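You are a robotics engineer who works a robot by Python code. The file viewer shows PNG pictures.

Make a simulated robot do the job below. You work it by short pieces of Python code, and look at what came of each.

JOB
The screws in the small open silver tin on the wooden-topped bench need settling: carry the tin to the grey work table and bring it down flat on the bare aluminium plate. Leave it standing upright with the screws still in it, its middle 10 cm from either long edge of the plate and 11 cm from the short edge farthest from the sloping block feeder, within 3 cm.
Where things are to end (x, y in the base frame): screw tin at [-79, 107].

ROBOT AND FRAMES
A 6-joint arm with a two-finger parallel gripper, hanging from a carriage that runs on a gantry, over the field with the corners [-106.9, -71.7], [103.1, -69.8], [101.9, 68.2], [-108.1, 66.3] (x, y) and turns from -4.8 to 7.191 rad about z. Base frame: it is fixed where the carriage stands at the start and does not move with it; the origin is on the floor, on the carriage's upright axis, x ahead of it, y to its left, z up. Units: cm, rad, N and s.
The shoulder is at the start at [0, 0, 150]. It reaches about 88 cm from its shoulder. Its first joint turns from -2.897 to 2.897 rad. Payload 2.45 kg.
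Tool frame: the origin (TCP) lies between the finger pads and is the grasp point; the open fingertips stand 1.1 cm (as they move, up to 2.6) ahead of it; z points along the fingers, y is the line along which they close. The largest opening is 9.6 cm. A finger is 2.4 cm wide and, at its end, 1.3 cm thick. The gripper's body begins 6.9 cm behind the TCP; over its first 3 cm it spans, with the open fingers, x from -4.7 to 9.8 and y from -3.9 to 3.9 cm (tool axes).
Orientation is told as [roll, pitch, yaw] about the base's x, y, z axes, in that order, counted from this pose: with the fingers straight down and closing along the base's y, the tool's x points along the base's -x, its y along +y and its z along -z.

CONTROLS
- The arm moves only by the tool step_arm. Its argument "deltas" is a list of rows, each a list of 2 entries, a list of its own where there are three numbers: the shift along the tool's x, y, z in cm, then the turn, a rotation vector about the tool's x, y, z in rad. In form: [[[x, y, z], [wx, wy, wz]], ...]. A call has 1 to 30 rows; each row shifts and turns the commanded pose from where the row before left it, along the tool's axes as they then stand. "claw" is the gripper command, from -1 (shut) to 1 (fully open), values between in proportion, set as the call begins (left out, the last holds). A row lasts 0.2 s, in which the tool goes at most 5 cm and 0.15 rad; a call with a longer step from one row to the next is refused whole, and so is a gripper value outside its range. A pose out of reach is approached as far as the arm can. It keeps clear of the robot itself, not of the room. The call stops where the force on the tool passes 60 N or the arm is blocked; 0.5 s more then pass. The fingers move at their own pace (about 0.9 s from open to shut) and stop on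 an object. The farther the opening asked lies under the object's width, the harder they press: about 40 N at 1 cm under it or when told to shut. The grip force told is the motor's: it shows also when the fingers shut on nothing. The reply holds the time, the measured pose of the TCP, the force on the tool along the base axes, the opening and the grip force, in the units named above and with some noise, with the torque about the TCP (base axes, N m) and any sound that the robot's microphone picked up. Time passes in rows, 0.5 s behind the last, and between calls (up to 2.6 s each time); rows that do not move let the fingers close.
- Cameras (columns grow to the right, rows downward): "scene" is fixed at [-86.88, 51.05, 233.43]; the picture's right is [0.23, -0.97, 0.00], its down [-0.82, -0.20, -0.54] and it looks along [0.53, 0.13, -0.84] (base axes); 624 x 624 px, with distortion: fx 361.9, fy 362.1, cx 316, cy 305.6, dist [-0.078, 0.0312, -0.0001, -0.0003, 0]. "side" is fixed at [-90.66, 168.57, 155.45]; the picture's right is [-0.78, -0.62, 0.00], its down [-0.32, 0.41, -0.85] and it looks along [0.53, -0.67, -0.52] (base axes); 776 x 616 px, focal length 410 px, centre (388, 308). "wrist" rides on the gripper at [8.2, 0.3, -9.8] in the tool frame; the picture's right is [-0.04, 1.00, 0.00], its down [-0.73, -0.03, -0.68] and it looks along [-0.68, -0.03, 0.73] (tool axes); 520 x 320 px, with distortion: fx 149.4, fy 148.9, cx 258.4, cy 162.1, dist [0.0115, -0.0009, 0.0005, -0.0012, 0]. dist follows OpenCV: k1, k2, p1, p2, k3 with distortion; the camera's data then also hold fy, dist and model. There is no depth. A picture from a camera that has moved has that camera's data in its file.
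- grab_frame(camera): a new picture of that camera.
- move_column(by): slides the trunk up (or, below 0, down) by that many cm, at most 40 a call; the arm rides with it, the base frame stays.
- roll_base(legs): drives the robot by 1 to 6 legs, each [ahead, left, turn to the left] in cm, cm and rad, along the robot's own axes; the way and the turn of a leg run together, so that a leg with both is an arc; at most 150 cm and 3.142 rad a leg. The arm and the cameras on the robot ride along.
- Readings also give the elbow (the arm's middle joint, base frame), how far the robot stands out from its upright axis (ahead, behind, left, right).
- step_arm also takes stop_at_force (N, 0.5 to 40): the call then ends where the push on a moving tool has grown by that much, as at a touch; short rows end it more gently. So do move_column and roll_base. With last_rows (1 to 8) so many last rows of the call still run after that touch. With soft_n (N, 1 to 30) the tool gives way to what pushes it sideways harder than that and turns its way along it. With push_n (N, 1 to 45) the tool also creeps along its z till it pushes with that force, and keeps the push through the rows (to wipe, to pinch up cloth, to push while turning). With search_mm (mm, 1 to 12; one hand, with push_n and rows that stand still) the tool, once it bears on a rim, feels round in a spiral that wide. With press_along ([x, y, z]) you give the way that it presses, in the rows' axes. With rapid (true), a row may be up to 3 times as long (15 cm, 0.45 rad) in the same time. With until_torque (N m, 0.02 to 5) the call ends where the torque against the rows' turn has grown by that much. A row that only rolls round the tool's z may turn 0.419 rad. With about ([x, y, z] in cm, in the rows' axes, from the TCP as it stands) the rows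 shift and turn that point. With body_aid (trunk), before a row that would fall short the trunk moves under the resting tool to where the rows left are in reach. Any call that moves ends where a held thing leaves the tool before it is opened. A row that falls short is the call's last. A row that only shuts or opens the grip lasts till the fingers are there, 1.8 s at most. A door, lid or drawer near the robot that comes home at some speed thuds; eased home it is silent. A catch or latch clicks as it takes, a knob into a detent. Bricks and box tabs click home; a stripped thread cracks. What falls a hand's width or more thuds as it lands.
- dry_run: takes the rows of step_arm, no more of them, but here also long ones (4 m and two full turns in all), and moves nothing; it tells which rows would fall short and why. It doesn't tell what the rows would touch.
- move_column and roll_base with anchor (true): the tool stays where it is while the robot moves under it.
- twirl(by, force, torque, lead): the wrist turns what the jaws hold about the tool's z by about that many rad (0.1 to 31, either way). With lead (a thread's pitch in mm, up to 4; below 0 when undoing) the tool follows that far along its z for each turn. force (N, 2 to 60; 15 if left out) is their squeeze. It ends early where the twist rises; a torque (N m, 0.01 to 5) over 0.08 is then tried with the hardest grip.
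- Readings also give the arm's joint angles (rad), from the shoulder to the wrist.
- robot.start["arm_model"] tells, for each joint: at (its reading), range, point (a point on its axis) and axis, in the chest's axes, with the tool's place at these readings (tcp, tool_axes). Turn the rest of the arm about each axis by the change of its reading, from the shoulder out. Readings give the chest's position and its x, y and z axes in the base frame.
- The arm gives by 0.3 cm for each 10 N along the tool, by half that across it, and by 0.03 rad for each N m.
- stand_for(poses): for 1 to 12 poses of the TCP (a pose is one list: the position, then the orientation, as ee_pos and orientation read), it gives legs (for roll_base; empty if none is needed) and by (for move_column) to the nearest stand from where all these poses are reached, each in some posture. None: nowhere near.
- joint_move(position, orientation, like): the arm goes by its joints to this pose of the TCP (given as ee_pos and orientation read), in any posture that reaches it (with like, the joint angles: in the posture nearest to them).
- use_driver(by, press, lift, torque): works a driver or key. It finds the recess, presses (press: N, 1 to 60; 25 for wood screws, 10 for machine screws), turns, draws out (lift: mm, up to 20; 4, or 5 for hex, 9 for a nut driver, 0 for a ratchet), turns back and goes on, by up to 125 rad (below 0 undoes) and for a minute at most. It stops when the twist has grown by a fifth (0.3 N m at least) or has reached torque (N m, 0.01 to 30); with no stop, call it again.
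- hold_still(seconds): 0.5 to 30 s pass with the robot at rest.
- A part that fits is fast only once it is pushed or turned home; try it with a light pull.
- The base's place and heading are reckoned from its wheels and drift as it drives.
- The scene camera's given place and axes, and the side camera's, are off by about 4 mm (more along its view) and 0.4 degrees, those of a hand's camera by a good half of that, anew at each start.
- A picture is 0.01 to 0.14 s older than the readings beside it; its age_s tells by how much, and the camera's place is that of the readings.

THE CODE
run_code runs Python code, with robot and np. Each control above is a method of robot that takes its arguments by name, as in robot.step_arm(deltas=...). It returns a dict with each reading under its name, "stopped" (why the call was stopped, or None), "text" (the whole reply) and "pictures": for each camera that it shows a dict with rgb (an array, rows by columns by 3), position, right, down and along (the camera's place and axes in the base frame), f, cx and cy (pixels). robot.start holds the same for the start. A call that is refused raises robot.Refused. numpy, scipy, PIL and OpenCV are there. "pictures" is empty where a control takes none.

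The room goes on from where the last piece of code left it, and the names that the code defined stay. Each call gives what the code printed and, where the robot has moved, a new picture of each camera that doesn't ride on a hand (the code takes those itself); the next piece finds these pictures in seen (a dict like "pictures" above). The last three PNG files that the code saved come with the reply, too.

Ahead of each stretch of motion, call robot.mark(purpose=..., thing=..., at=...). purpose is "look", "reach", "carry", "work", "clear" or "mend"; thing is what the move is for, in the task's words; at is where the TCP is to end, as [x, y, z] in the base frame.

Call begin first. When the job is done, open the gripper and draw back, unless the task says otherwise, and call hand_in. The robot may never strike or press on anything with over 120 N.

Request:
begin()

```text
The code runs in /workdir/runs/start0.
time_s: 0.0
ee_pos: [50.61, -4.19, 108.55]
orientation: [0.0, 0.001, 0.0]
ft_force: [-0.3, 0.7, 0.6]
wrist_torque: [-0.01, -0.01, -0.02]
grip_width: 9.59
finger_force: 0.1
joint angles: [0.082, 0.548, 0.0, 1.443, 0.0, -1.991, -0.082]
elbow: [21.39, -1.53, 121.57]
trunk travel left (down, up): [-45.4, 14.8]
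robot x, y, heading: [-0.04, -0.38, -0.001]
stands out: [55.3, 9.4, 13.5, 11.1]
chest position: [-0.01, -0.02, 150.05]
chest axes: [[1.0, 0.0, 0.0], [0.0, 1.0, 0.0], [0.0, 0.0, 1.0]]
at 0 s; pictures: scene, side
```

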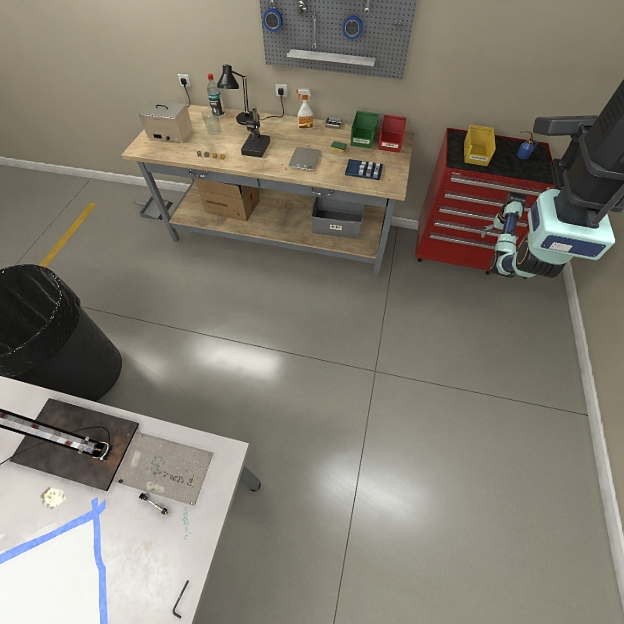

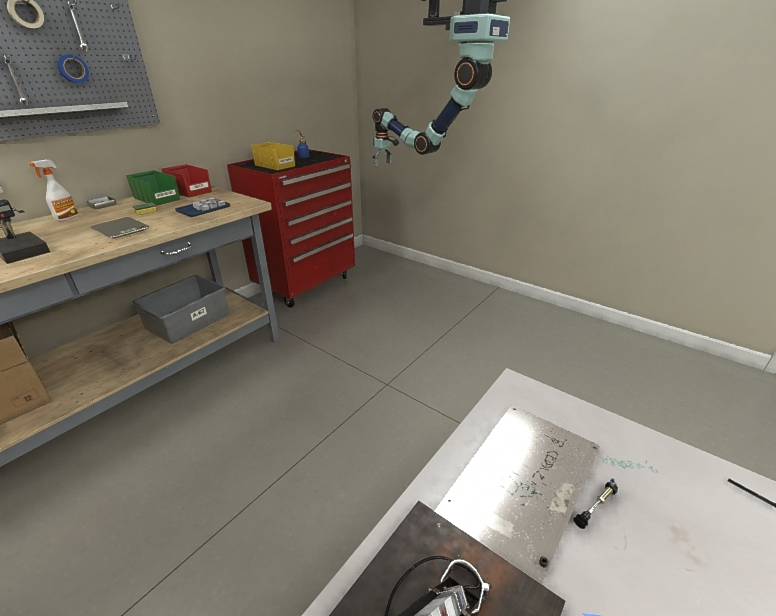

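```python
import numpy as np, cv2
from PIL import Image
S=robot.start
print(S.keys())
for k,v in S.items():
    if k not in('pictures',): print(k,v)
for n,p in S['pictures'].items():
    print(n,{k:(v if k!='rgb' else v.shape) for k,v in p.items()})
def crop(p,x0,y0,x1,y1,s,name):
    im=Image.fromarray(np.asarray(p['rgb']).astype(np.uint8)).crop((x0,y0,x1,y1)).resize(((x1-x0)*s,(y1-y0)*s),Image.BICUBIC)
    im.save(name)
P=S['pictures']
crop(P['scene'],280,80,420,190,7,'a.png')
crop(P['side'],30,140,250,260,5,'b.png')
w=robot.grab_frame(camera='wrist')
print(w.keys(), w['text'])
Image.fromarray(w['pictures']['wrist']['rgb']).resize((1040,640)).save('c.png')
```

```text
dict_keys(['stopped', 'text', 'time_s', 'ee_pos', 'orientation', 'ft_force', 'wrist_torque', 'grip_width', 'finger_force', 'joint angles', 'elbow', 'trunk travel left (down, up)', 'robot x, y, heading', 'stands out', 'chest position', 'chest axes', 'pictures', 'arm_model'])
stopped None
text time_s: 0.0
ee_pos: [50.61, -4.19, 108.55]
orientation: [0.0, 0.001, 0.0]
ft_force: [-0.3, 0.7, 0.6]
wrist_torque: [-0.01, -0.01, -0.02]
grip_width: 9.59
finger_force: 0.1
joint angles: [0.082, 0.548, 0.0, 1.443, 0.0, -1.991, -0.082]
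elbow: [21.39, -1.53, 121.57]
trunk travel left (down, up): [-45.4, 14.8]
robot x, y, heading: [-0.04, -0.38, -0.001]
stands out: [55.3, 9.4, 13.5, 11.1]
chest position: [-0.01, -0.02, 150.05]
chest axes: [[1.0, 0.0, 0.0], [0.0, 1.0, 0.0], [0.0, 0.0, 1.0]]
time_s 0.0
ee_pos [50.61, -4.19, 108.55]
orientation [0.0, 0.001, 0.0]
ft_force [-0.3, 0.7, 0.6]
wrist_torque [-0.01, -0.01, -0.02]
grip_width 9.59
finger_force 0.1
joint angles [0.082, 0.548, 0.0, 1.443, 0.0, -1.991, -0.082]
elbow [21.39, -1.53, 121.57]
trunk travel left (down, up) [-45.4, 14.8]
robot x, y, heading [-0.04, -0.38, -0.001]
stands out [55.3, 9.4, 13.5, 11.1]
chest position [-0.01, -0.02, 150.05]
chest axes [[1.0, 0.0, 0.0], [0.0, 1.0, 0.0], [0.0, 0.0, 1.0]]
arm_model {'at': [0.08186, 0.54751, 0.0, 1.44356, 0.0, -1.99107, -0.08186], 'range': [[-2.86234, 2.86234], [-1.15192, 2.16421], [0.0, 0.0], [0.03491, 2.56563], [-2.86234, 2.86234], [-2.00713, 0.95993], [-3.00197, 3.00197]], 'point': [[0.0, 0.0, 10.09], [0.0, 0.0, 0.0], [5.51, -0.45, -9.07], [21.47, -1.76, -28.33], [31.8, -2.61, -27.69], [50.61, -4.15, -19.25], [50.61, -4.15, -26.25]], 'axis': [[0.0, 0.0, -1.0], [-0.0817, -0.9967, 0.0], [0.0, 0.0, 0.0], [-0.0817, -0.9967, 0.0], [0.91, -0.0746, 0.4079], [-0.0817, -0.9967, 0.0], [0.0, 0.0, -1.0]], 'slides': [False, False, False, False, False, False, False], 'tcp': [50.61, -4.15, -41.41], 'tool_axes': [[-1.0, 0.0, 0.0], [0.0, 1.0, 0.0], [0.0, 0.0, -1.0]]}
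scene {'position': array([-86.88,  51.05, 233.43]), 'right': array([ 0.2346, -0.9721,  0.    ]), 'down': array([-0.8152, -0.1968, -0.5447]), 'along': array([ 0.5295,  0.1278, -0.8386]), 'f': 361.9, 'cx': 316.0, 'cy': 305.6, 'fy': 362.1, 'dist': array([-0.078 ,  0.0312, -0.0001, -0.0003,  0.    ]), 'model': 'radial', 'age_s': 0.029, 'rgb': (624, 624, 3)}
wrist {'position': array([ 42.4 ,  -3.95, 118.3 ]), 'right': array([0.0403, 0.9992, 0.0011]), 'down': array([ 0.7338, -0.0302,  0.6786]), 'along': array([ 0.6782, -0.0265, -0.7344]), 'f': 149.4, 'cx': 258.4, 'cy': 162.1, 'fy': 148.9, 'dist': array([ 0.0115, -0.0009,  0.0005, -0.0012,  0.    ]), 'model': 'radial', 'age_s': 0.031, 'rgb': (320, 520, 3)}
side {'position': array([-90.66, 168.57, 155.45]), 'right': array([-0.7834, -0.6216,  0.    ]), 'down': array([-0.3238,  0.4081, -0.8535]), 'along': array([ 0.5305, -0.6686, -0.521 ]), 'f': 409.7, 'cx': 388.0, 'cy': 308.0, 'age_s': 0.023, 'rgb': (616, 776, 3)}
dict_keys(['stopped', 'text', 'taken', 'pictures']) taken
at 0 s; pictures: a.png, b.png, c.png
```

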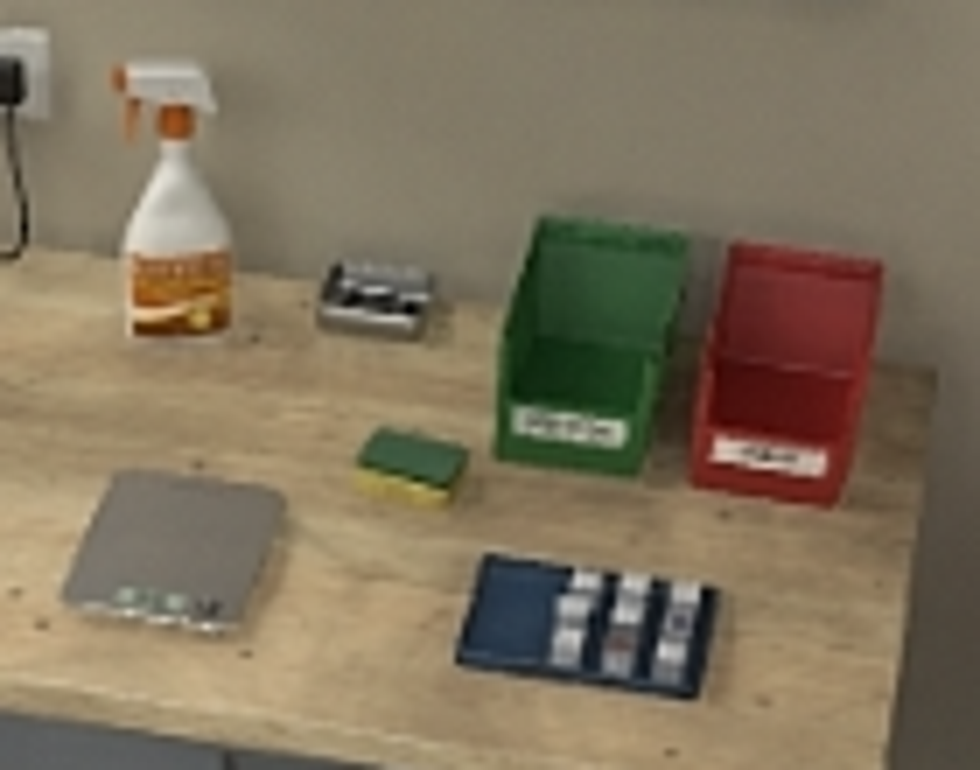

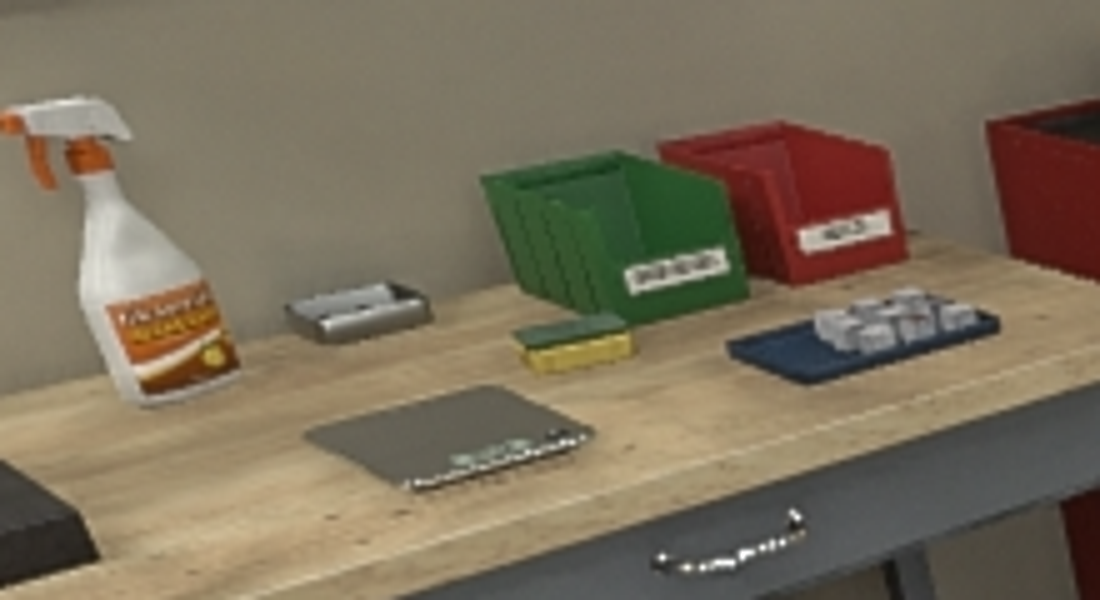

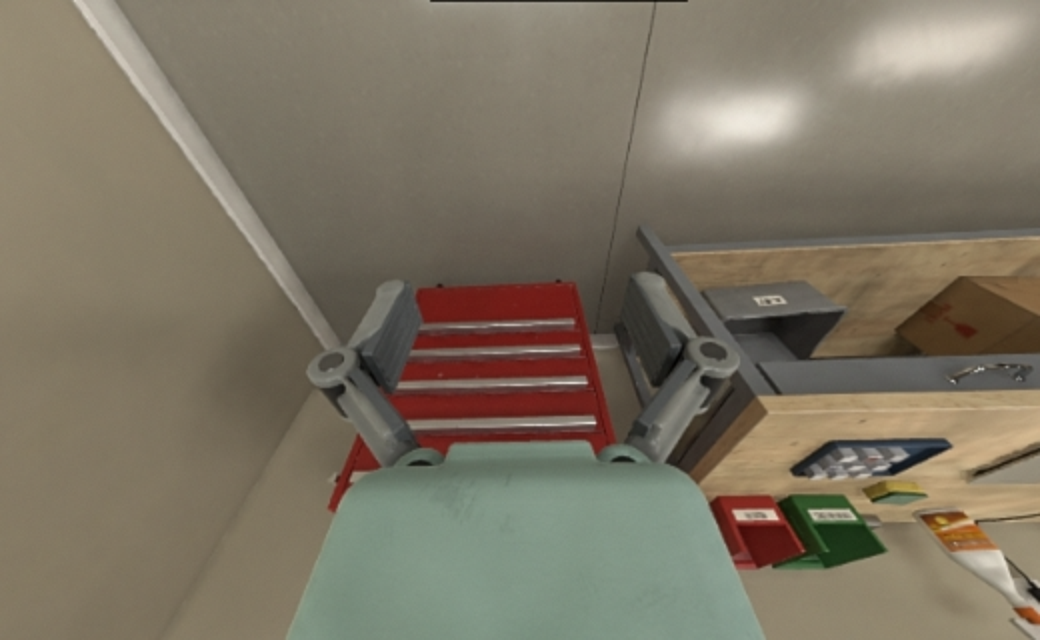

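```python
def K(p): return np.array([[p['f'],0,p['cx']],[0,p.get('fy',p['f']),p['cy']],[0,0,1.]])
def Rm(p): return np.array([p['right'],p['down'],p['along']],float)
def ray(p,u,v):
    d=np.array(p.get('dist',np.zeros(5)),float)
    x=cv2.undistortPointsIter(np.array([[[u,v]]],float),K(p),d,None,None,(3,100,1e-9))[0,0]
    r=Rm(p).T@np.array([x[0],x[1],1]); return np.array(p['position'],float),r/np.linalg.norm(r)
def proj(p,X):
    X=np.atleast_2d(np.array(X,float)); c=(X-p['position'])@Rm(p).T
    d=np.array(p.get('dist',np.zeros(5)),float)
    return cv2.projectPoints(c,np.zeros(3),np.zeros(3),K(p),d)[0][:,0]
def onz(p,u,v,z):
    o,r=ray(p,u,v); return o+r*(z-o[2])/r[2]
def tri(*obs):
    A=np.zeros((3,3));b=np.zeros(3);rs=[]
    for p,u,v in obs:
        o,r=ray(p,u,v);M=np.eye(3)-np.outer(r,r);A+=M;b+=M@o;rs.append((o,M))
    X=np.linalg.solve(A,b); return X.round(2),[round(float(np.linalg.norm(M@(X-o))),2) for o,M in rs]
sc,sd=P['scene'],P['side']
def A(x,y): return (sc,280+(x+.5)/7-.5,80+(y+.5)/7-.5)
def B(x,y): return (sd,30+(x+.5)/5-.5,140+(y+.5)/5-.5)
print('tin top FL',tri(A(322,305),B(320,320)))
print('tin top FR',tri(A(420,318),B(430,298)))
print('tin top BL',tri(A(337,262),B(285,305)))
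print('tin top BR',tri(A(435,270),B(388,282)))
print('tin bot FL',tri(A(322,328),B(325,345)))
print('scale FL',tri(A(65,600),B(408,487)))
print('scale FR',tri(A(235,628),B(595,432)))
print('tray FL',tri(A(457,662),B(808,385)))
print('green FL',tri(A(497,460),B(630,325)),tri(A(640,477),B(750,297)))
print('green top back',tri(A(540,217),B(482,175)))
print('bottle', tri(A(175,120),B(90,155)))
print('bench FR', tri((sc,405,197),(sd,270,203)))
crop(sc,0,370,270,560,4,'a.png')
crop(sd,380,350,680,616,4,'b.png')
```

```text
tin top FL (array([151.92, 101.57,  93.17]), [0.38, 0.38])
tin top FR (array([151.67,  91.41,  93.18]), [0.51, 0.51])
tin top BL (array([160.12, 101.83,  93.23]), [0.39, 0.39])
tin top BR (array([161.01,  91.74,  93.2 ]), [0.44, 0.44])
tin bot FL (array([152.57, 101.7 ,  90.42]), [0.27, 0.27])
scale FL (array([101.11, 113.92,  91.67]), [0.38, 0.38])
scale FR (array([100.95,  98.19,  91.8 ]), [0.07, 0.07])
tray FL (array([102.08,  78.03,  90.65]), [0.32, 0.32])
green FL (array([132.97,  80.09,  91.03]), [0.3, 0.3]) (array([134.63,  66.43,  90.43]), [0.24, 0.24])
green top back (array([156.27,  80.99, 102.86]), [0.25, 0.25])
bottle (array([147.77, 115.32, 112.29]), [0.28, 0.28])
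bench FR (array([91.49, 39.5 , 89.74]), [0.11, 0.11])
at 0 s; pictures: a.png, b.png
```

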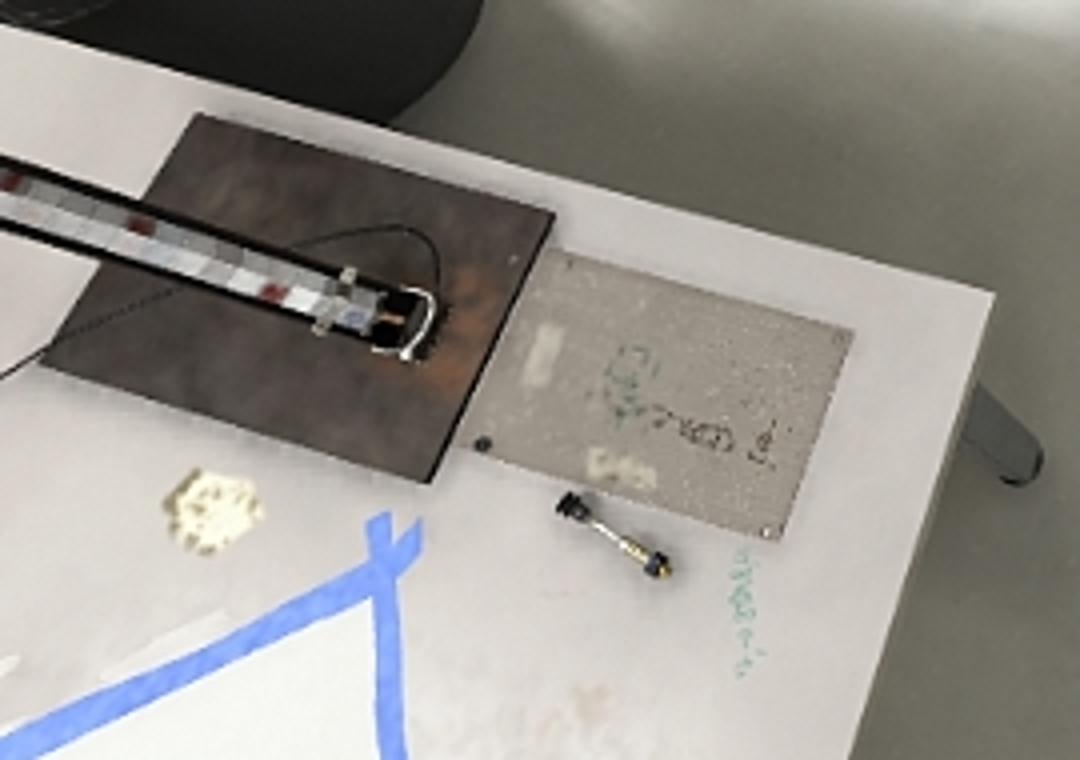

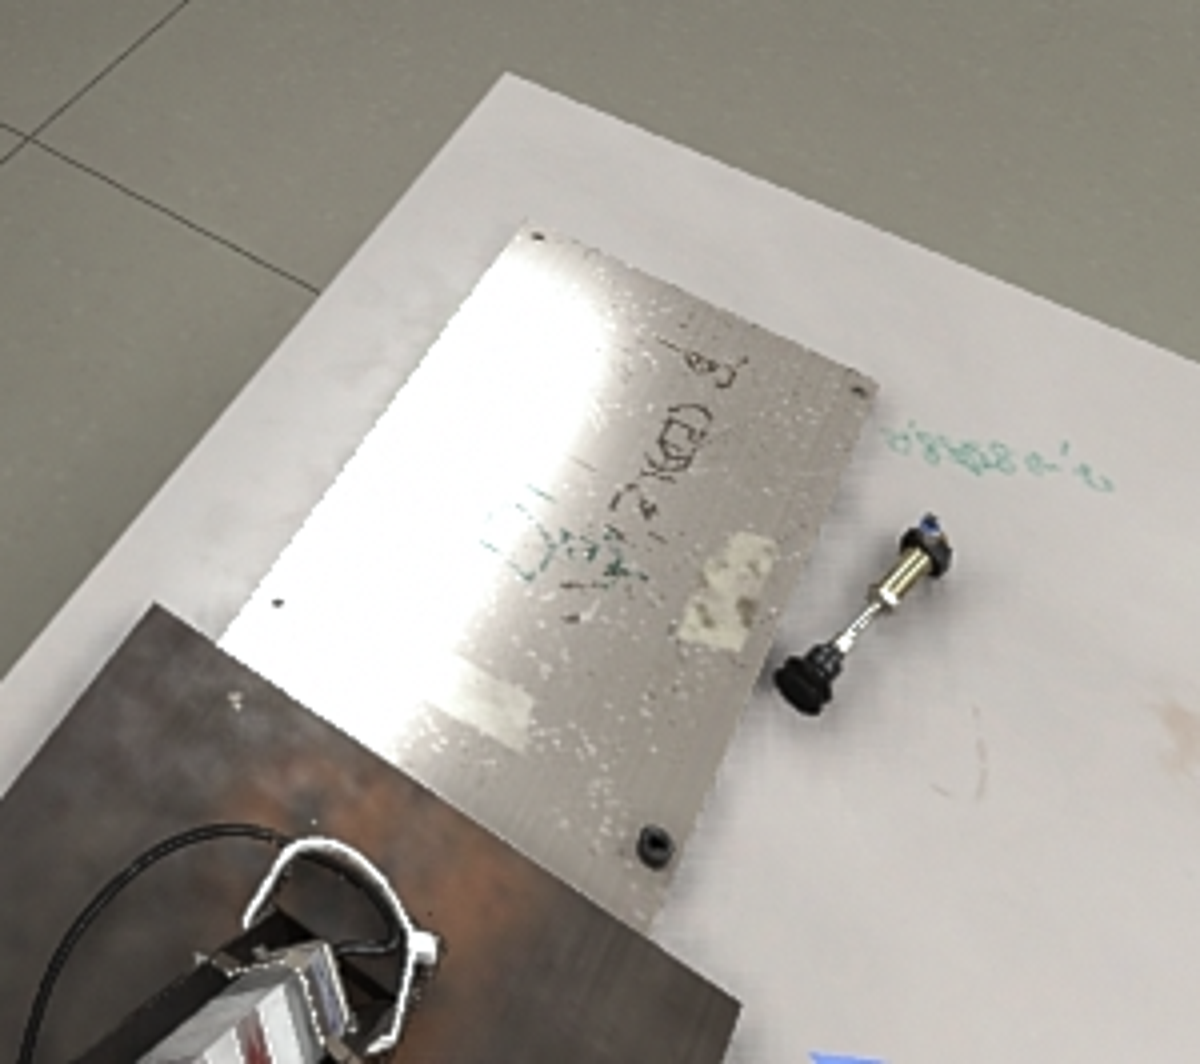

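```python
def A(x,y): return (sc,0+(x+.5)/4-.5,370+(y+.5)/4-.5)
def B(x,y): return (sd,380+(x+.5)/4-.5,350+(y+.5)/4-.5)
print('table corner',tri(A(995,293),B(507,72)))
print('plate c1',tri(A(853,331),B(528,220)))
print('plate c2',tri(A(779,541),B(879,381)))
print('hole',tri(A(570,264),B(278,602)))
print('screw',tri(A(483,443),B(654,845)))
print('steel c1',tri(A(553,212),B(155,603)))
print('steel c2',tri(A(428,482),B(742,1003)))
print('cup',tri(A(570,505),B(805,682)),tri(A(657,565),B(925,550)))
print('loop',tri(A(432,310),B(325,842)))
for z in (75,76):
  print([onz(*A(*q),z).round(1) for q in [(853,331),(779,541),(455,447),(553,249)]])
  print([onz(*B(*q),z).round(1) for q in [(528,220),(879,381),(648,935),(218,643)]])
for q in [(412,132),(355,124),(290,116),(188,105)]: print('bench back',onz(sc,*q,90).round(1))
print(robot.stand_for(poses=[[156,96.5,92,0,0,0],[156,96.5,110,0,0,0]]))
print(robot.stand_for(poses=[[156,96.5,92,0,0,1.57],[156,96.5,110,0,0,1.57]]))
print(robot.stand_for(poses=[[156,96.5,92,0,0,-1.57],[156,96.5,110,0,0,-1.57]]))
print(robot.stand_for(poses=[[-79,107,77,0,0,1.57],[-79,107,100,0,0,1.57]]))
crop(sc,318,108,350,136,28,'a.png')
crop(sd,80,188,124,216,24,'b.png')
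crop(sc,220,0,440,160,5,'c.png')
```

```text
table corner (array([-62.96,  84.15,  86.41]), [0.19, 0.19])
plate c1 (array([-69.8 ,  96.32,  86.79]), [0.16, 0.16])
plate c2 (array([-88.85,  96.06,  86.91]), [0.27, 0.27])
hole (array([-71.04, 126.25,  87.04]), [0.18, 0.18])
screw (array([-88.26, 126.32,  87.55]), [0.2, 0.2])
steel c1 (array([-66.87, 130.09,  87.61]), [0.2, 0.2])
steel c2 (array([-92.72, 129.72,  87.49]), [0.3, 0.3])
cup (array([-90.91, 115.76,  87.64]), [0.17, 0.17]) (array([-93.34, 105.78,  87.66]), [0.15, 0.15])
loop (array([-78.68, 135.71,  90.33]), [0.04, 0.04])
[array([-68.3, 100. ,  75. ]), array([-88.7,  99.7,  75. ]), array([-89.2, 135.4,  75. ]), array([-68.6, 135.1,  75. ])]
[array([-66.4,  83.9,  75. ]), array([-88.8,  83.4,  75. ]), array([-89.3, 122.5,  75. ]), array([-66.6, 122.7,  75. ])]
[array([-68.4,  99.7,  76. ]), array([-88.7,  99.4,  76. ]), array([-89.2, 134.9,  76. ]), array([-68.7, 134.5,  76. ])]
[array([-66.7,  85. ,  76. ]), array([-88.9,  84.5,  76. ]), array([-89.3, 123. ,  76. ]), array([-66.9, 123.3,  76. ])]
bench back [162.1  41.2  90. ]
bench back [162.   82.2  90. ]
bench back [161.4 130.7  90. ]
bench back [160.1 212.4  90. ]
{'stopped': None, 'text': 'legs: None\nby: None', 'legs': None, 'by': None, 'pictures': {}}
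{'stopped': None, 'text': 'legs: None\nby: None', 'legs': None, 'by': None, 'pictures': {}}
{'stopped': None, 'text': 'legs: None\nby: None', 'legs': None, 'by': None, 'pictures': {}}
{'stopped': None, 'text': 'legs: None\nby: None', 'legs': None, 'by': None, 'pictures': {}}
at 0 s; pictures: scene, side, a.png, b.png, c.png
```

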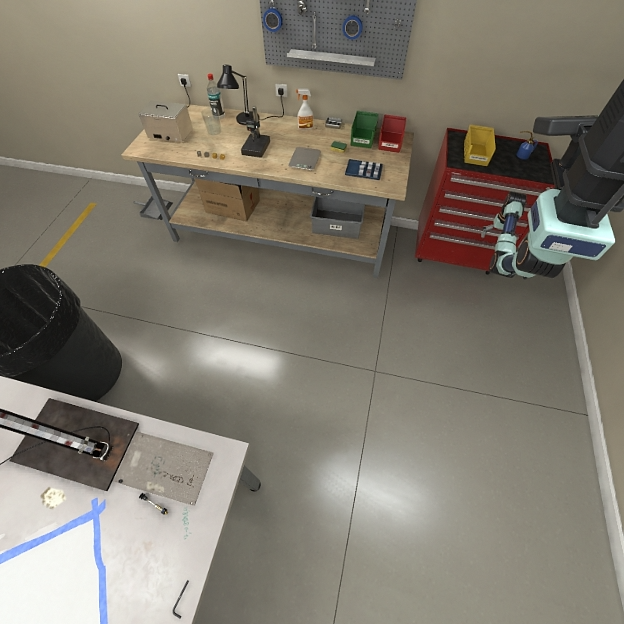

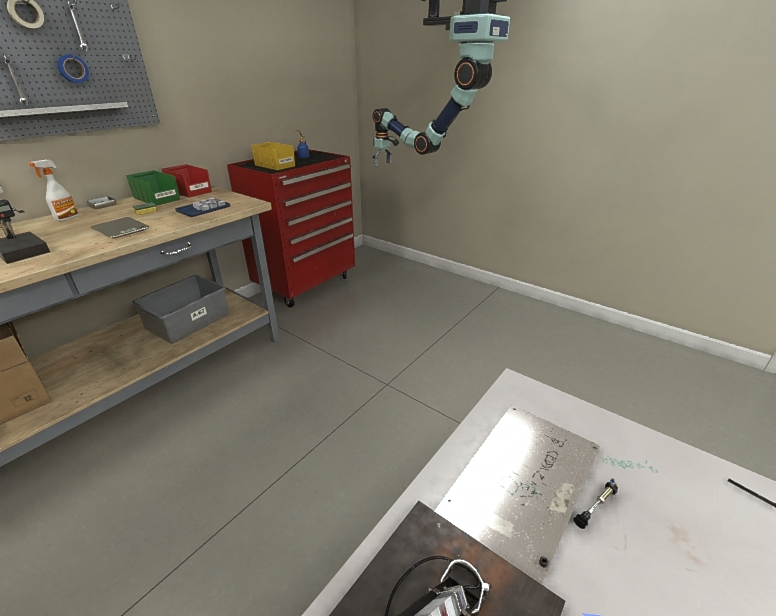

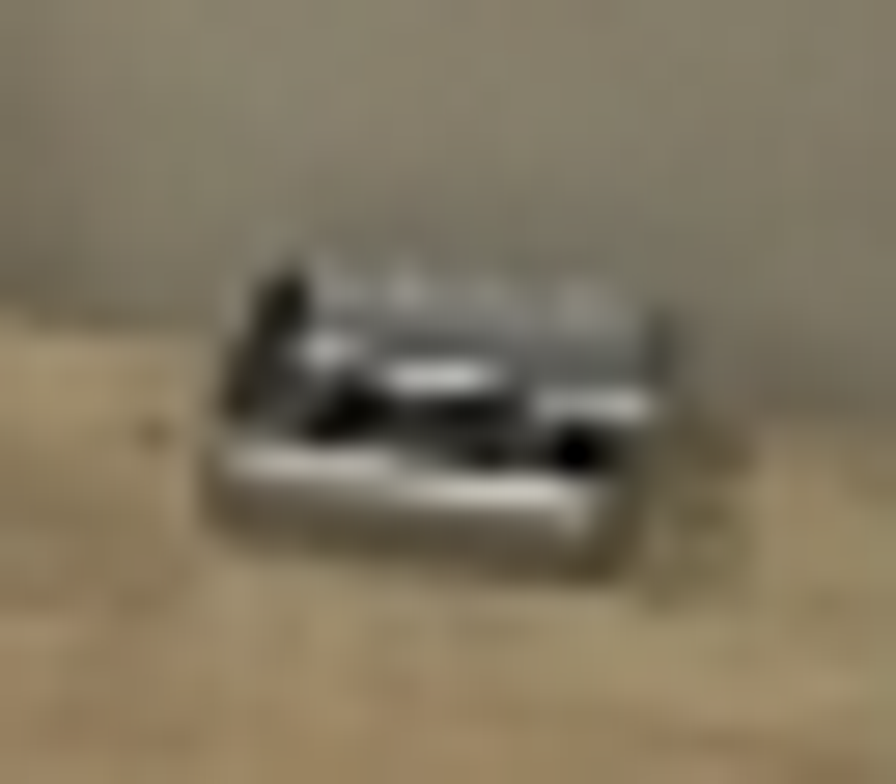

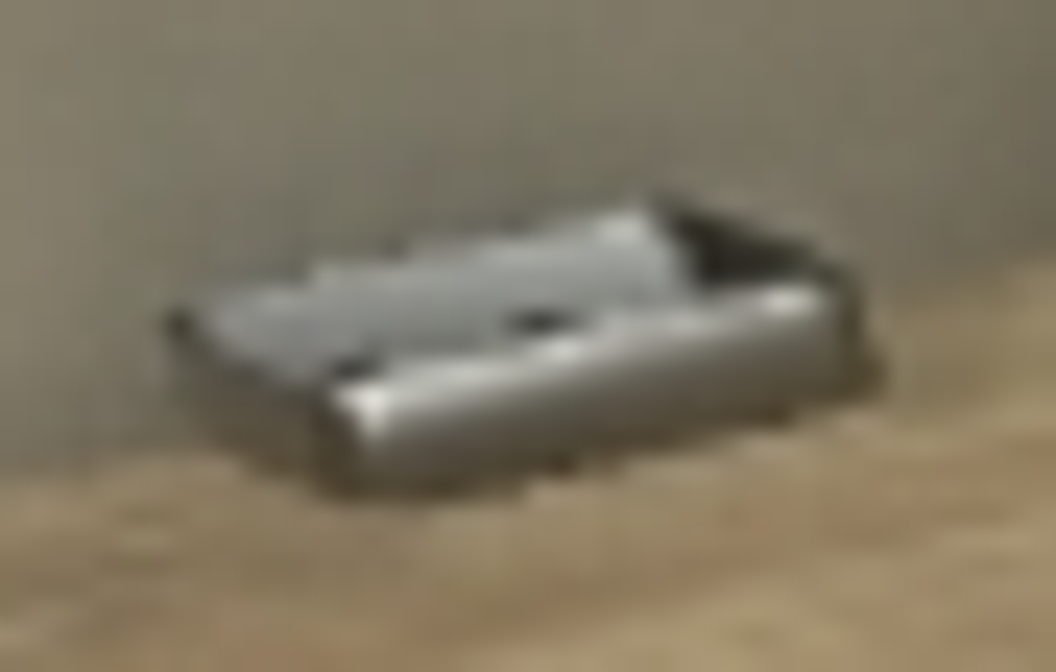

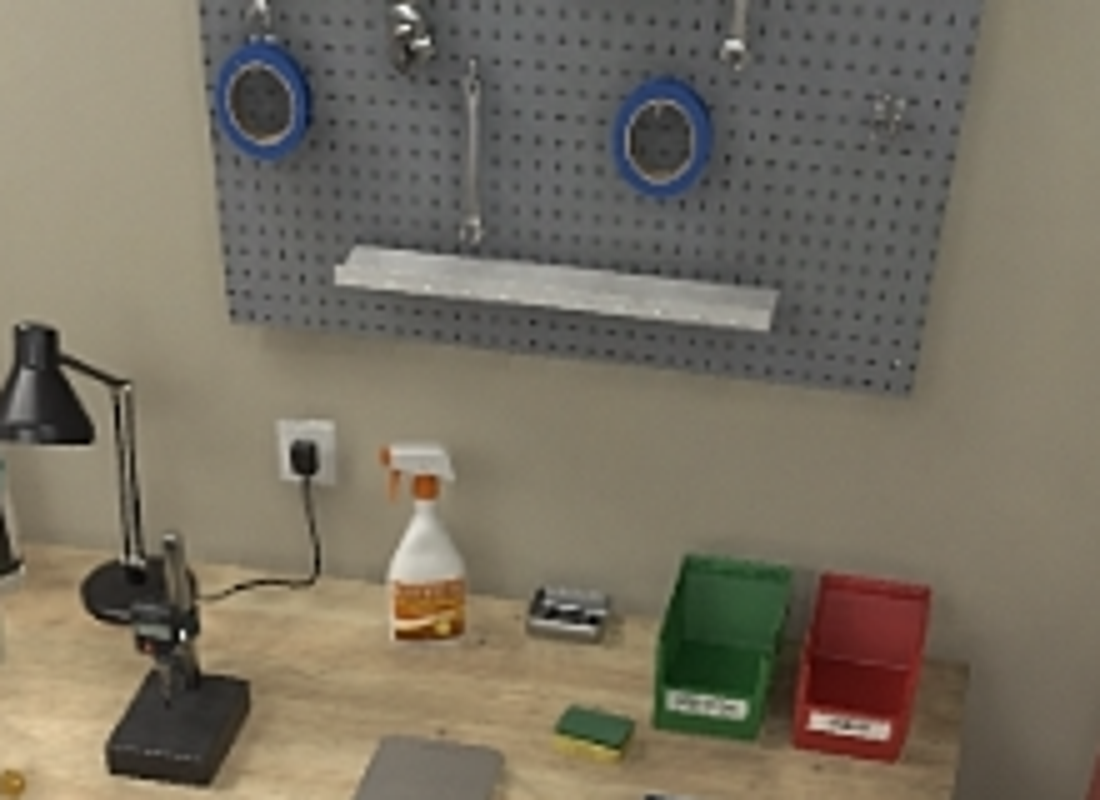

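```python
def avg(cam,n=12):
    ps=[robot.grab_frame(camera=cam)['pictures'][cam] for i in range(n)]
    p=dict(ps[-1]); p['rgb']=np.mean([q['rgb'].astype(float) for q in ps],0).round().astype(np.uint8); return p
sc=avg('scene');sd=avg('side')
sc0,sd0=sc,sd
crop(sd,0,40,200,240,5,'b.png')
crop(sc,220,0,440,160,5,'c.png')
def A(x,y): return (sc,220+(x+.5)/5-.5,0+(y+.5)/5-.5)
print('peg corner',tri(A(912,394),(sd,159.5,123)))
print('shelf',tri(A(770,330),(sd,127,106)))
for q in [(395,224),(415,228),(100,178),(5,165)]: print('skirt',onz(sc,*q,0).round(1))
for q in [(362,245),(245,297)]: print('skirt',onz(sd,*q,0).round(1))
```

```text
peg corner (array([160.59,  54.6 , 125.14]), [0.34, 0.34])
shelf (array([150.22,  72.63, 135.2 ]), [0.05, 0.05])
skirt [163.3  37.5   0. ]
skirt [162.7  19.3  -0. ]
skirt [161.5 342.    0. ]
skirt [159.  460.8   0. ]
skirt [ 160.6 -107.4    0. ]
skirt [163.   24.2   0. ]
at 0 s; pictures: b.png, c.png
```

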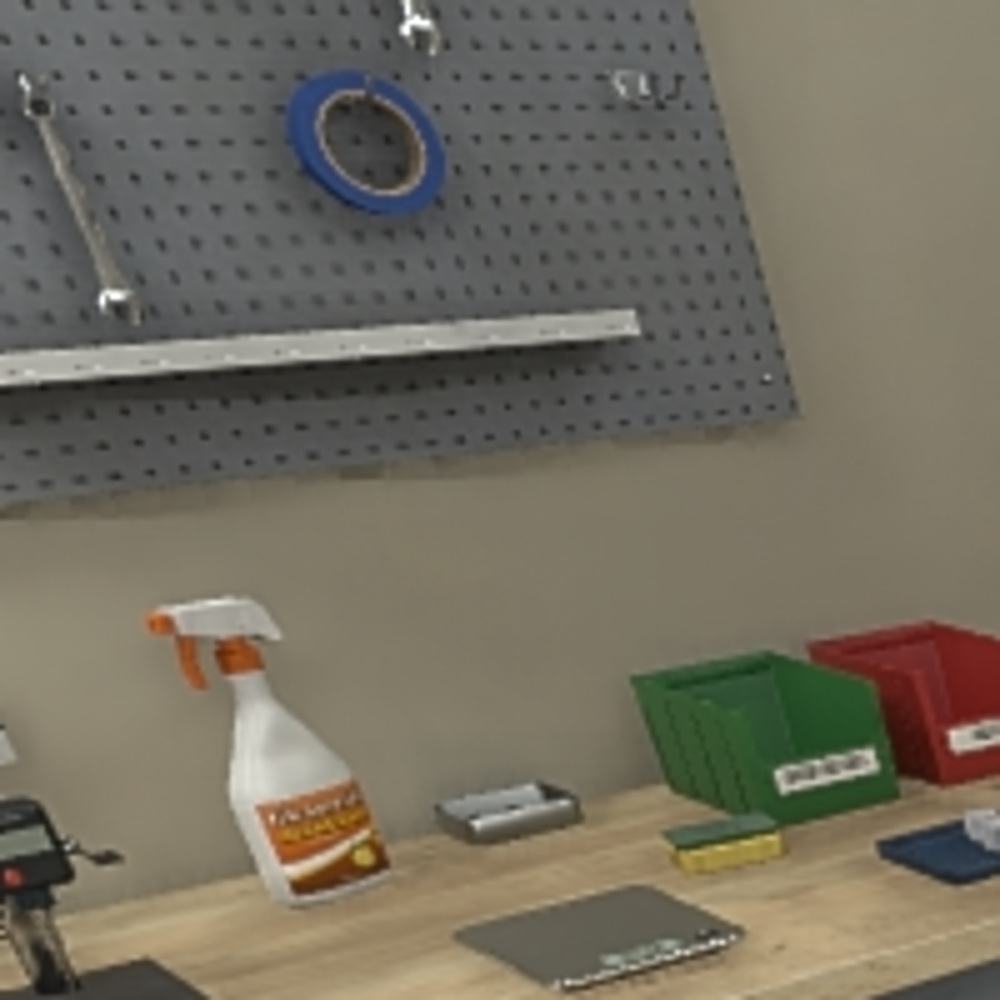

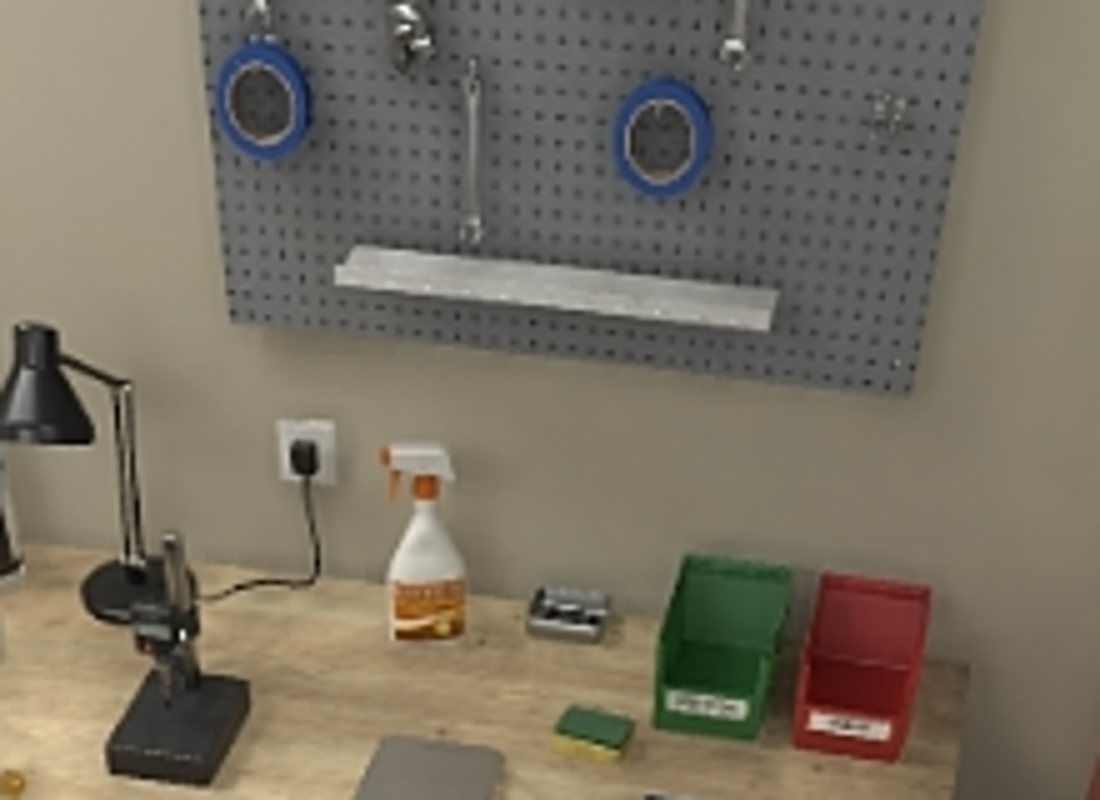

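```python
from scipy.spatial.transform import Rotation as Rot, Slerp
from scipy.optimize import least_squares
R0=np.diag([-1.,1,-1])
def Rtool(o): return Rot.from_euler('xyz',o).as_matrix()@R0
am=S['arm_model']
def fk(q):
    Rr=np.eye(3);t=np.zeros(3);pts=[]
    for i in range(7):
        p=np.array(am['point'][i]);a=np.array(am['axis'][i],float)
        pts.append(Rr@p+t)
        if np.linalg.norm(a)<.5: continue
        Ri=Rot.from_rotvec(a/np.linalg.norm(a)*(q[i]-am['at'][i])).as_matrix()
        t=t+Rr@(p-Ri@p);Rr=Rr@Ri
    return Rr@np.array(am['tcp'])+t,Rr@np.array(am['tool_axes']).T,np.array(pts)
def ik(pos,o,base,h,q0=None):
    Rb=Rot.from_euler('z',base[2]).as_matrix();c=np.array([base[0],base[1],h])
    p=Rb.T@(np.array(pos)-c);Rt=Rb.T@Rtool(o);idx=[0,1,3,4,5,6]
    rg=np.array(am['range'])[idx]
    def full(x): q=np.zeros(7);q[idx]=x;return q
    def f(x):
        a,b,_=fk(full(x));return np.r_[a-p,30*Rot.from_matrix(b@Rt.T).as_rotvec()]
    s=least_squares(f,np.array(q0 if q0 is not None else am['at'])[idx],bounds=(rg[:,0],rg[:,1]))
    q=full(s.x);return q.round(3),round(float(np.linalg.norm(s.fun)),2),(fk(q)[2][3]@Rb.T+c).round(1)
for h,z in[(142,100.5),(140,100.5),(133,91.5),(131,91.5),(131,100)]:
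    print(h,z,ik([156,96.5,z],[0,0,1.57],[101,67.3,.76],h))
wp=avg('wrist',6)
Rt=Rtool(S['orientation']);T=np.array(S['ee_pos'])
for nm,(u,v) in dict(kL=(154,184),kR=(370,179),tipLi=(204,141),tipRi=(317,137),tipLo=(189,143),tipRo=(332,139),kcL=(166,181),kcR=(355,176)).items():
    o,r=ray(wp,u,v);o=Rt.T@(o-T);r=Rt.T@r
    print(nm,(o+r*(1.2-o[0])/r[0]).round(2))
crop(sd,355,95,455,175,10,'a.png')
crop(wp,130,110,390,260,4,'b.png')
crop(sc,470,180,570,290,9,'c.png')
print(proj(sd,[T,T+[0,0,22.16],T+[0,0,27]]))
```

```text
142 100.5 (array([ 0.272,  1.006,  0.   ,  0.571,  0.   , -1.577, -1.082]), 0.0, array([129.1,  82.2, 126.1]))
140 100.5 (array([ 0.272,  0.995,  0.   ,  0.659,  0.   , -1.654, -1.082]), 0.0, array([129. ,  82.2, 123.8]))
133 91.5 (array([ 0.272,  1.006,  0.   ,  0.571,  0.   , -1.577, -1.082]), 0.0, array([129.1,  82.2, 117.1]))
131 91.5 (array([ 0.272,  0.995,  0.   ,  0.659,  0.   , -1.654, -1.082]), 0.0, array([129. ,  82.2, 114.8]))
131 100 (array([ 0.272,  1.033,  0.   ,  0.859, -0.   , -1.892, -1.082]), 0.0, array([129.5,  82.4, 116. ]))
kL [ 1.2  -6.46 -3.86]
kR [ 1.2   6.57 -3.92]
tipLi [ 1.2  -4.58  0.65]
tipRi [1.2  4.79 0.68]
tipLo [ 1.2  -5.77  0.43]
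tipRo [1.2  5.88 0.32]
kcL [ 1.2  -5.82 -3.64]
kcR [ 1.2   5.83 -3.66]
[[381.74008074 162.68440892]
 [381.38465237 116.32570911]
 [381.30158489 105.49117657]]
at 0 s; pictures: a.png, b.png, c.png
```

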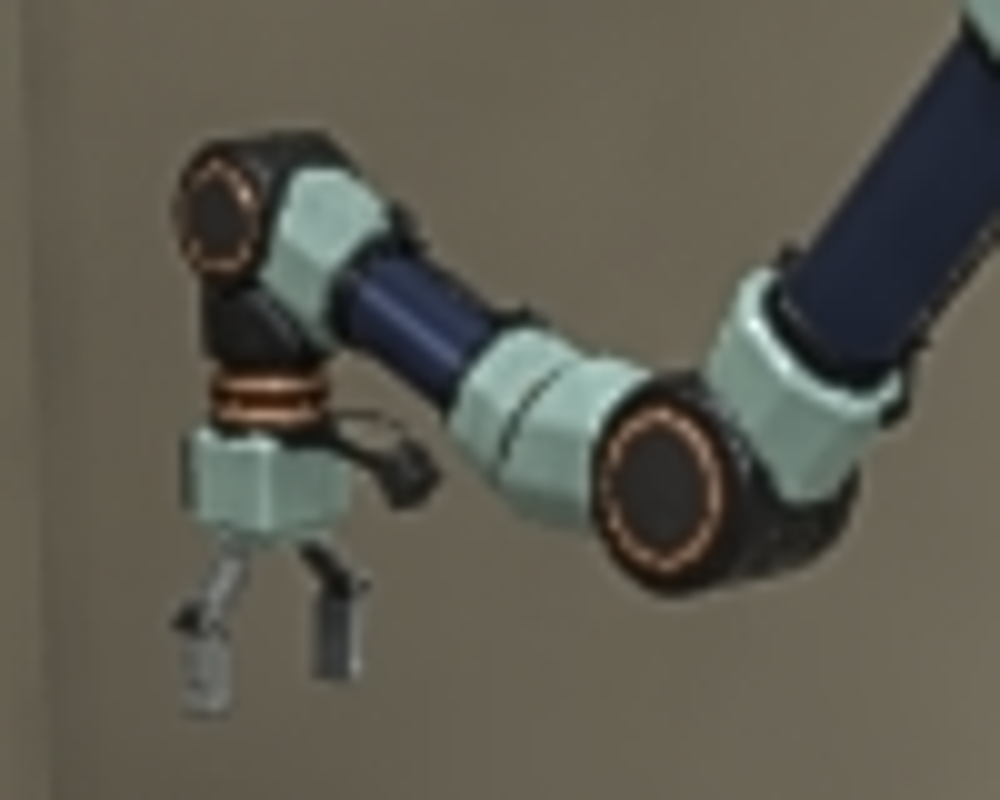

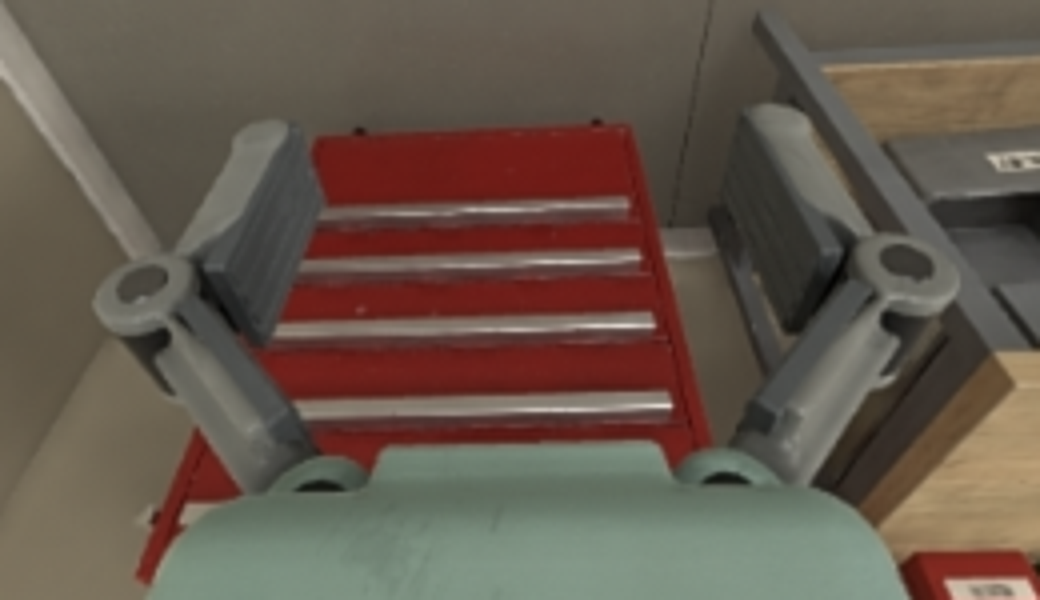

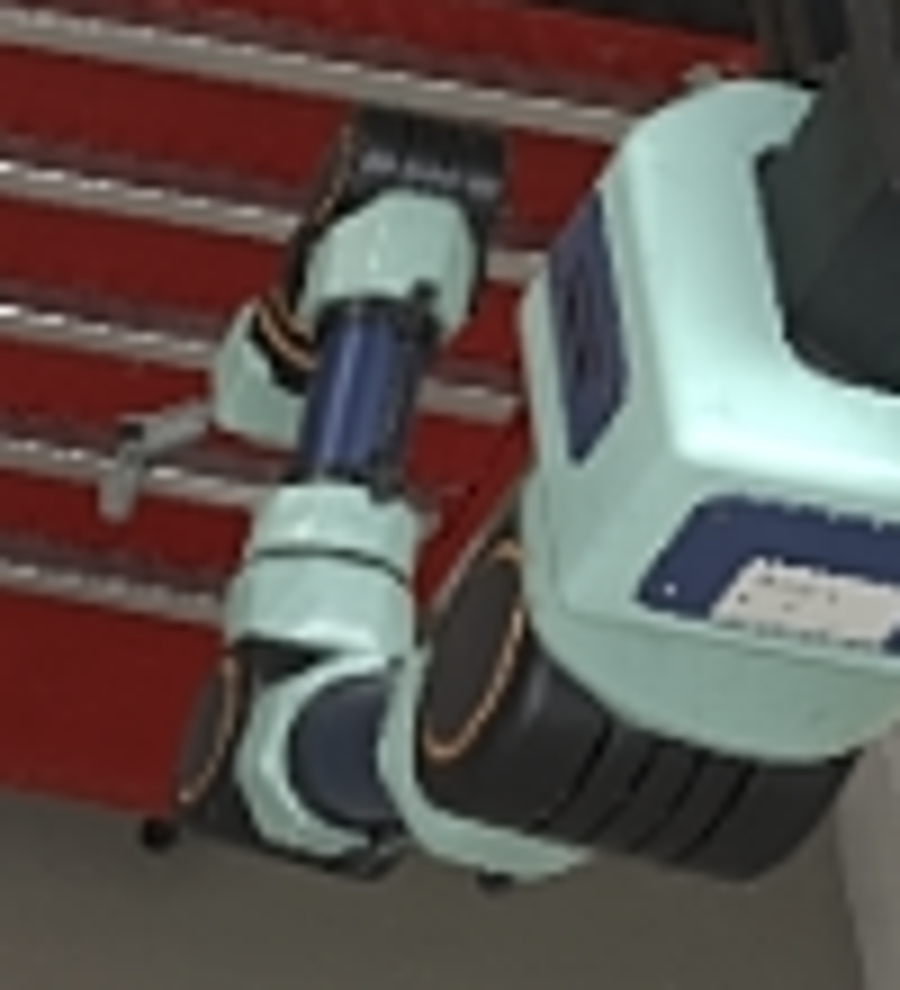

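```python
def leg(b,tgt):
    th=tgt[2]-b[2];d=np.array(tgt[:2])-np.array(b[:2]);a=-(b[2]+th/2)
    v=np.array([[np.cos(a),-np.sin(a)],[np.sin(a),np.cos(a)]])@d/np.sinc(th/2/np.pi)
    return [float(v[0]),float(v[1]),float(th)]
L=leg(S['robot x, y, heading'],[101,67.2,0.72]);print(L)
robot.mark(purpose='reach',thing='screw tin',at=[141.8,97.5,108.5])
r=robot.roll_base(legs=[L]);print(r['text'])
w1=avg('wrist',8);r1=r
crop(w1,0,0,520,320,2,'a.png')
```

```text
[120.95886797397112, 28.322799176378926, 0.721]
time_s: 6.1
ee_pos: [141.14, 99.08, 108.55]
orientation: [0.0, -0.001, 0.739]
ft_force: [0.5, 0.6, -0.4]
wrist_torque: [-0.01, -0.01, 0.0]
grip_width: 9.59
finger_force: 0.0
joint angles: [0.082, 0.548, 0.0, 1.443, 0.0, -1.991, -0.082]
elbow: [118.22, 81.29, 121.91]
trunk travel left (down, up): [-45.4, 14.8]
robot x, y, heading: [100.89, 67.95, 0.742]
stands out: [55.3, 9.4, 13.5, 11.1]
chest position: [100.93, 67.95, 149.99]
chest axes: [[0.7379, 0.675, 0.0002], [-0.675, 0.7379, -0.0001], [-0.0002, 0.0, 1.0]]
cut short: leg 1
at 6 s; pictures: scene, side, a.png
```

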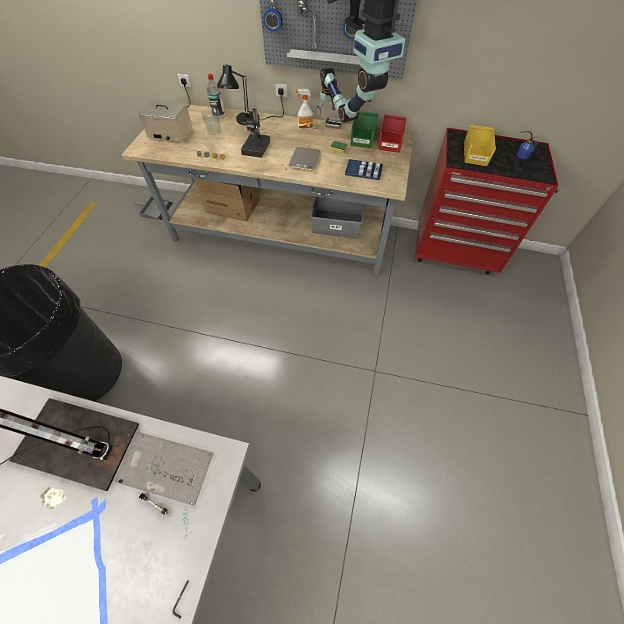

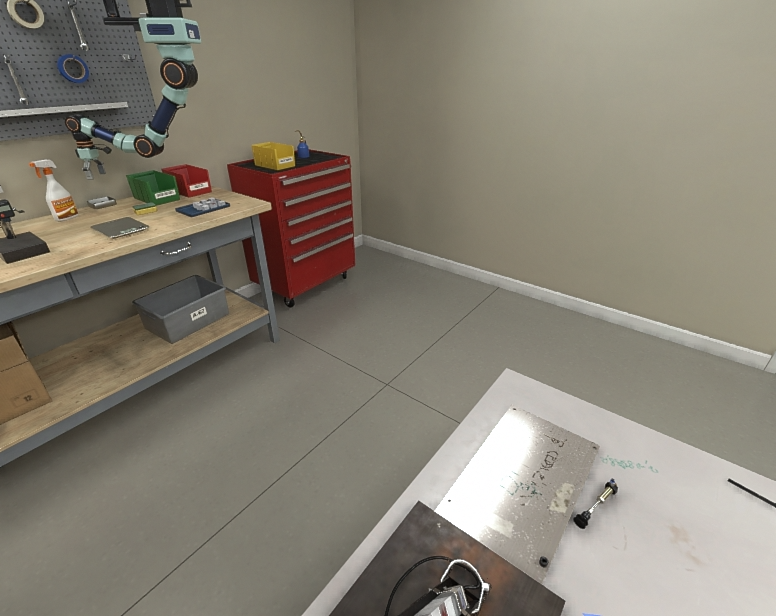

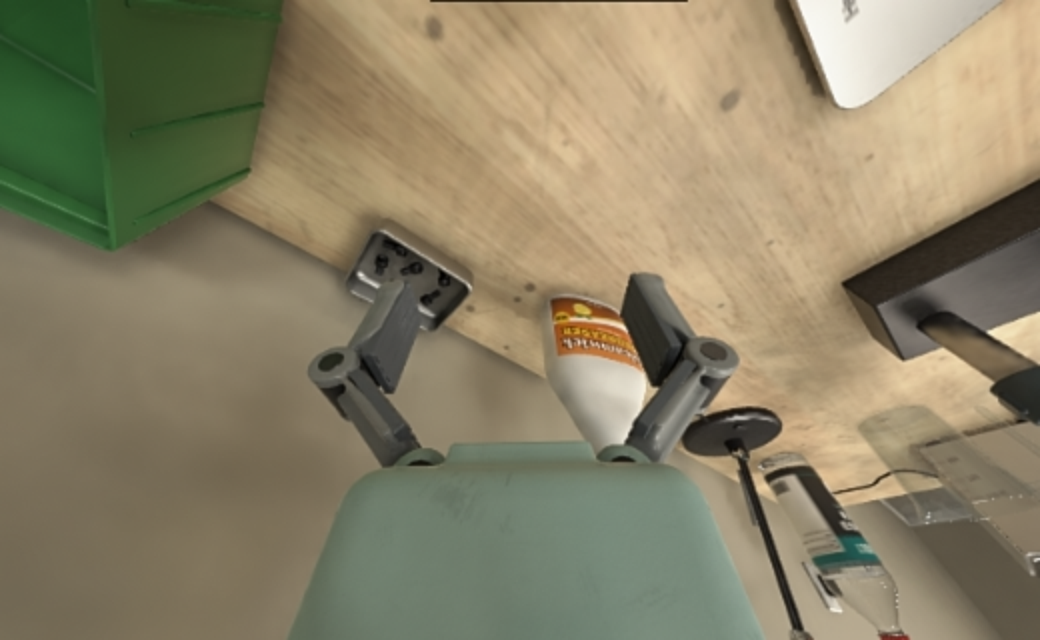

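```python
robot.mark(purpose='reach',thing='screw tin',at=[141.1,99.1,98.5])
r=robot.move_column(by=-10);print(r['text'])
w2=avg('wrist',8);r2=r
crop(w1,160,95,280,195,8,'a.png')
crop(w2,0,0,520,320,2,'b.png')
crop(w2,130,120,250,220,8,'c.png')
print(w1['position'],w2['position'])
```

```text
time_s: 7.9
ee_pos: [141.23, 99.13, 98.64]
orientation: [0.0, -0.001, 0.739]
ft_force: [-0.3, 0.4, 0.8]
wrist_torque: [0.02, 0.02, 0.03]
grip_width: 9.59
finger_force: 0.0
joint angles: [0.08, 0.55, 0.0, 1.443, 0.0, -1.993, -0.08]
elbow: [117.87, 81.26, 111.74]
trunk travel left (down, up): [-35.4, 24.8]
robot x, y, heading: [100.86, 67.92, 0.741]
stands out: [55.4, 9.4, 13.5, 11.1]
chest position: [100.91, 68.04, 140.08]
chest axes: [[0.738, 0.6748, 0.0], [-0.6748, 0.738, 0.0], [0.0, 0.0, 1.0]]
[134.83  93.79 118.27] [134.73  93.76 108.43]
at 8 s; pictures: scene, side, a.png, b.png, c.png
```

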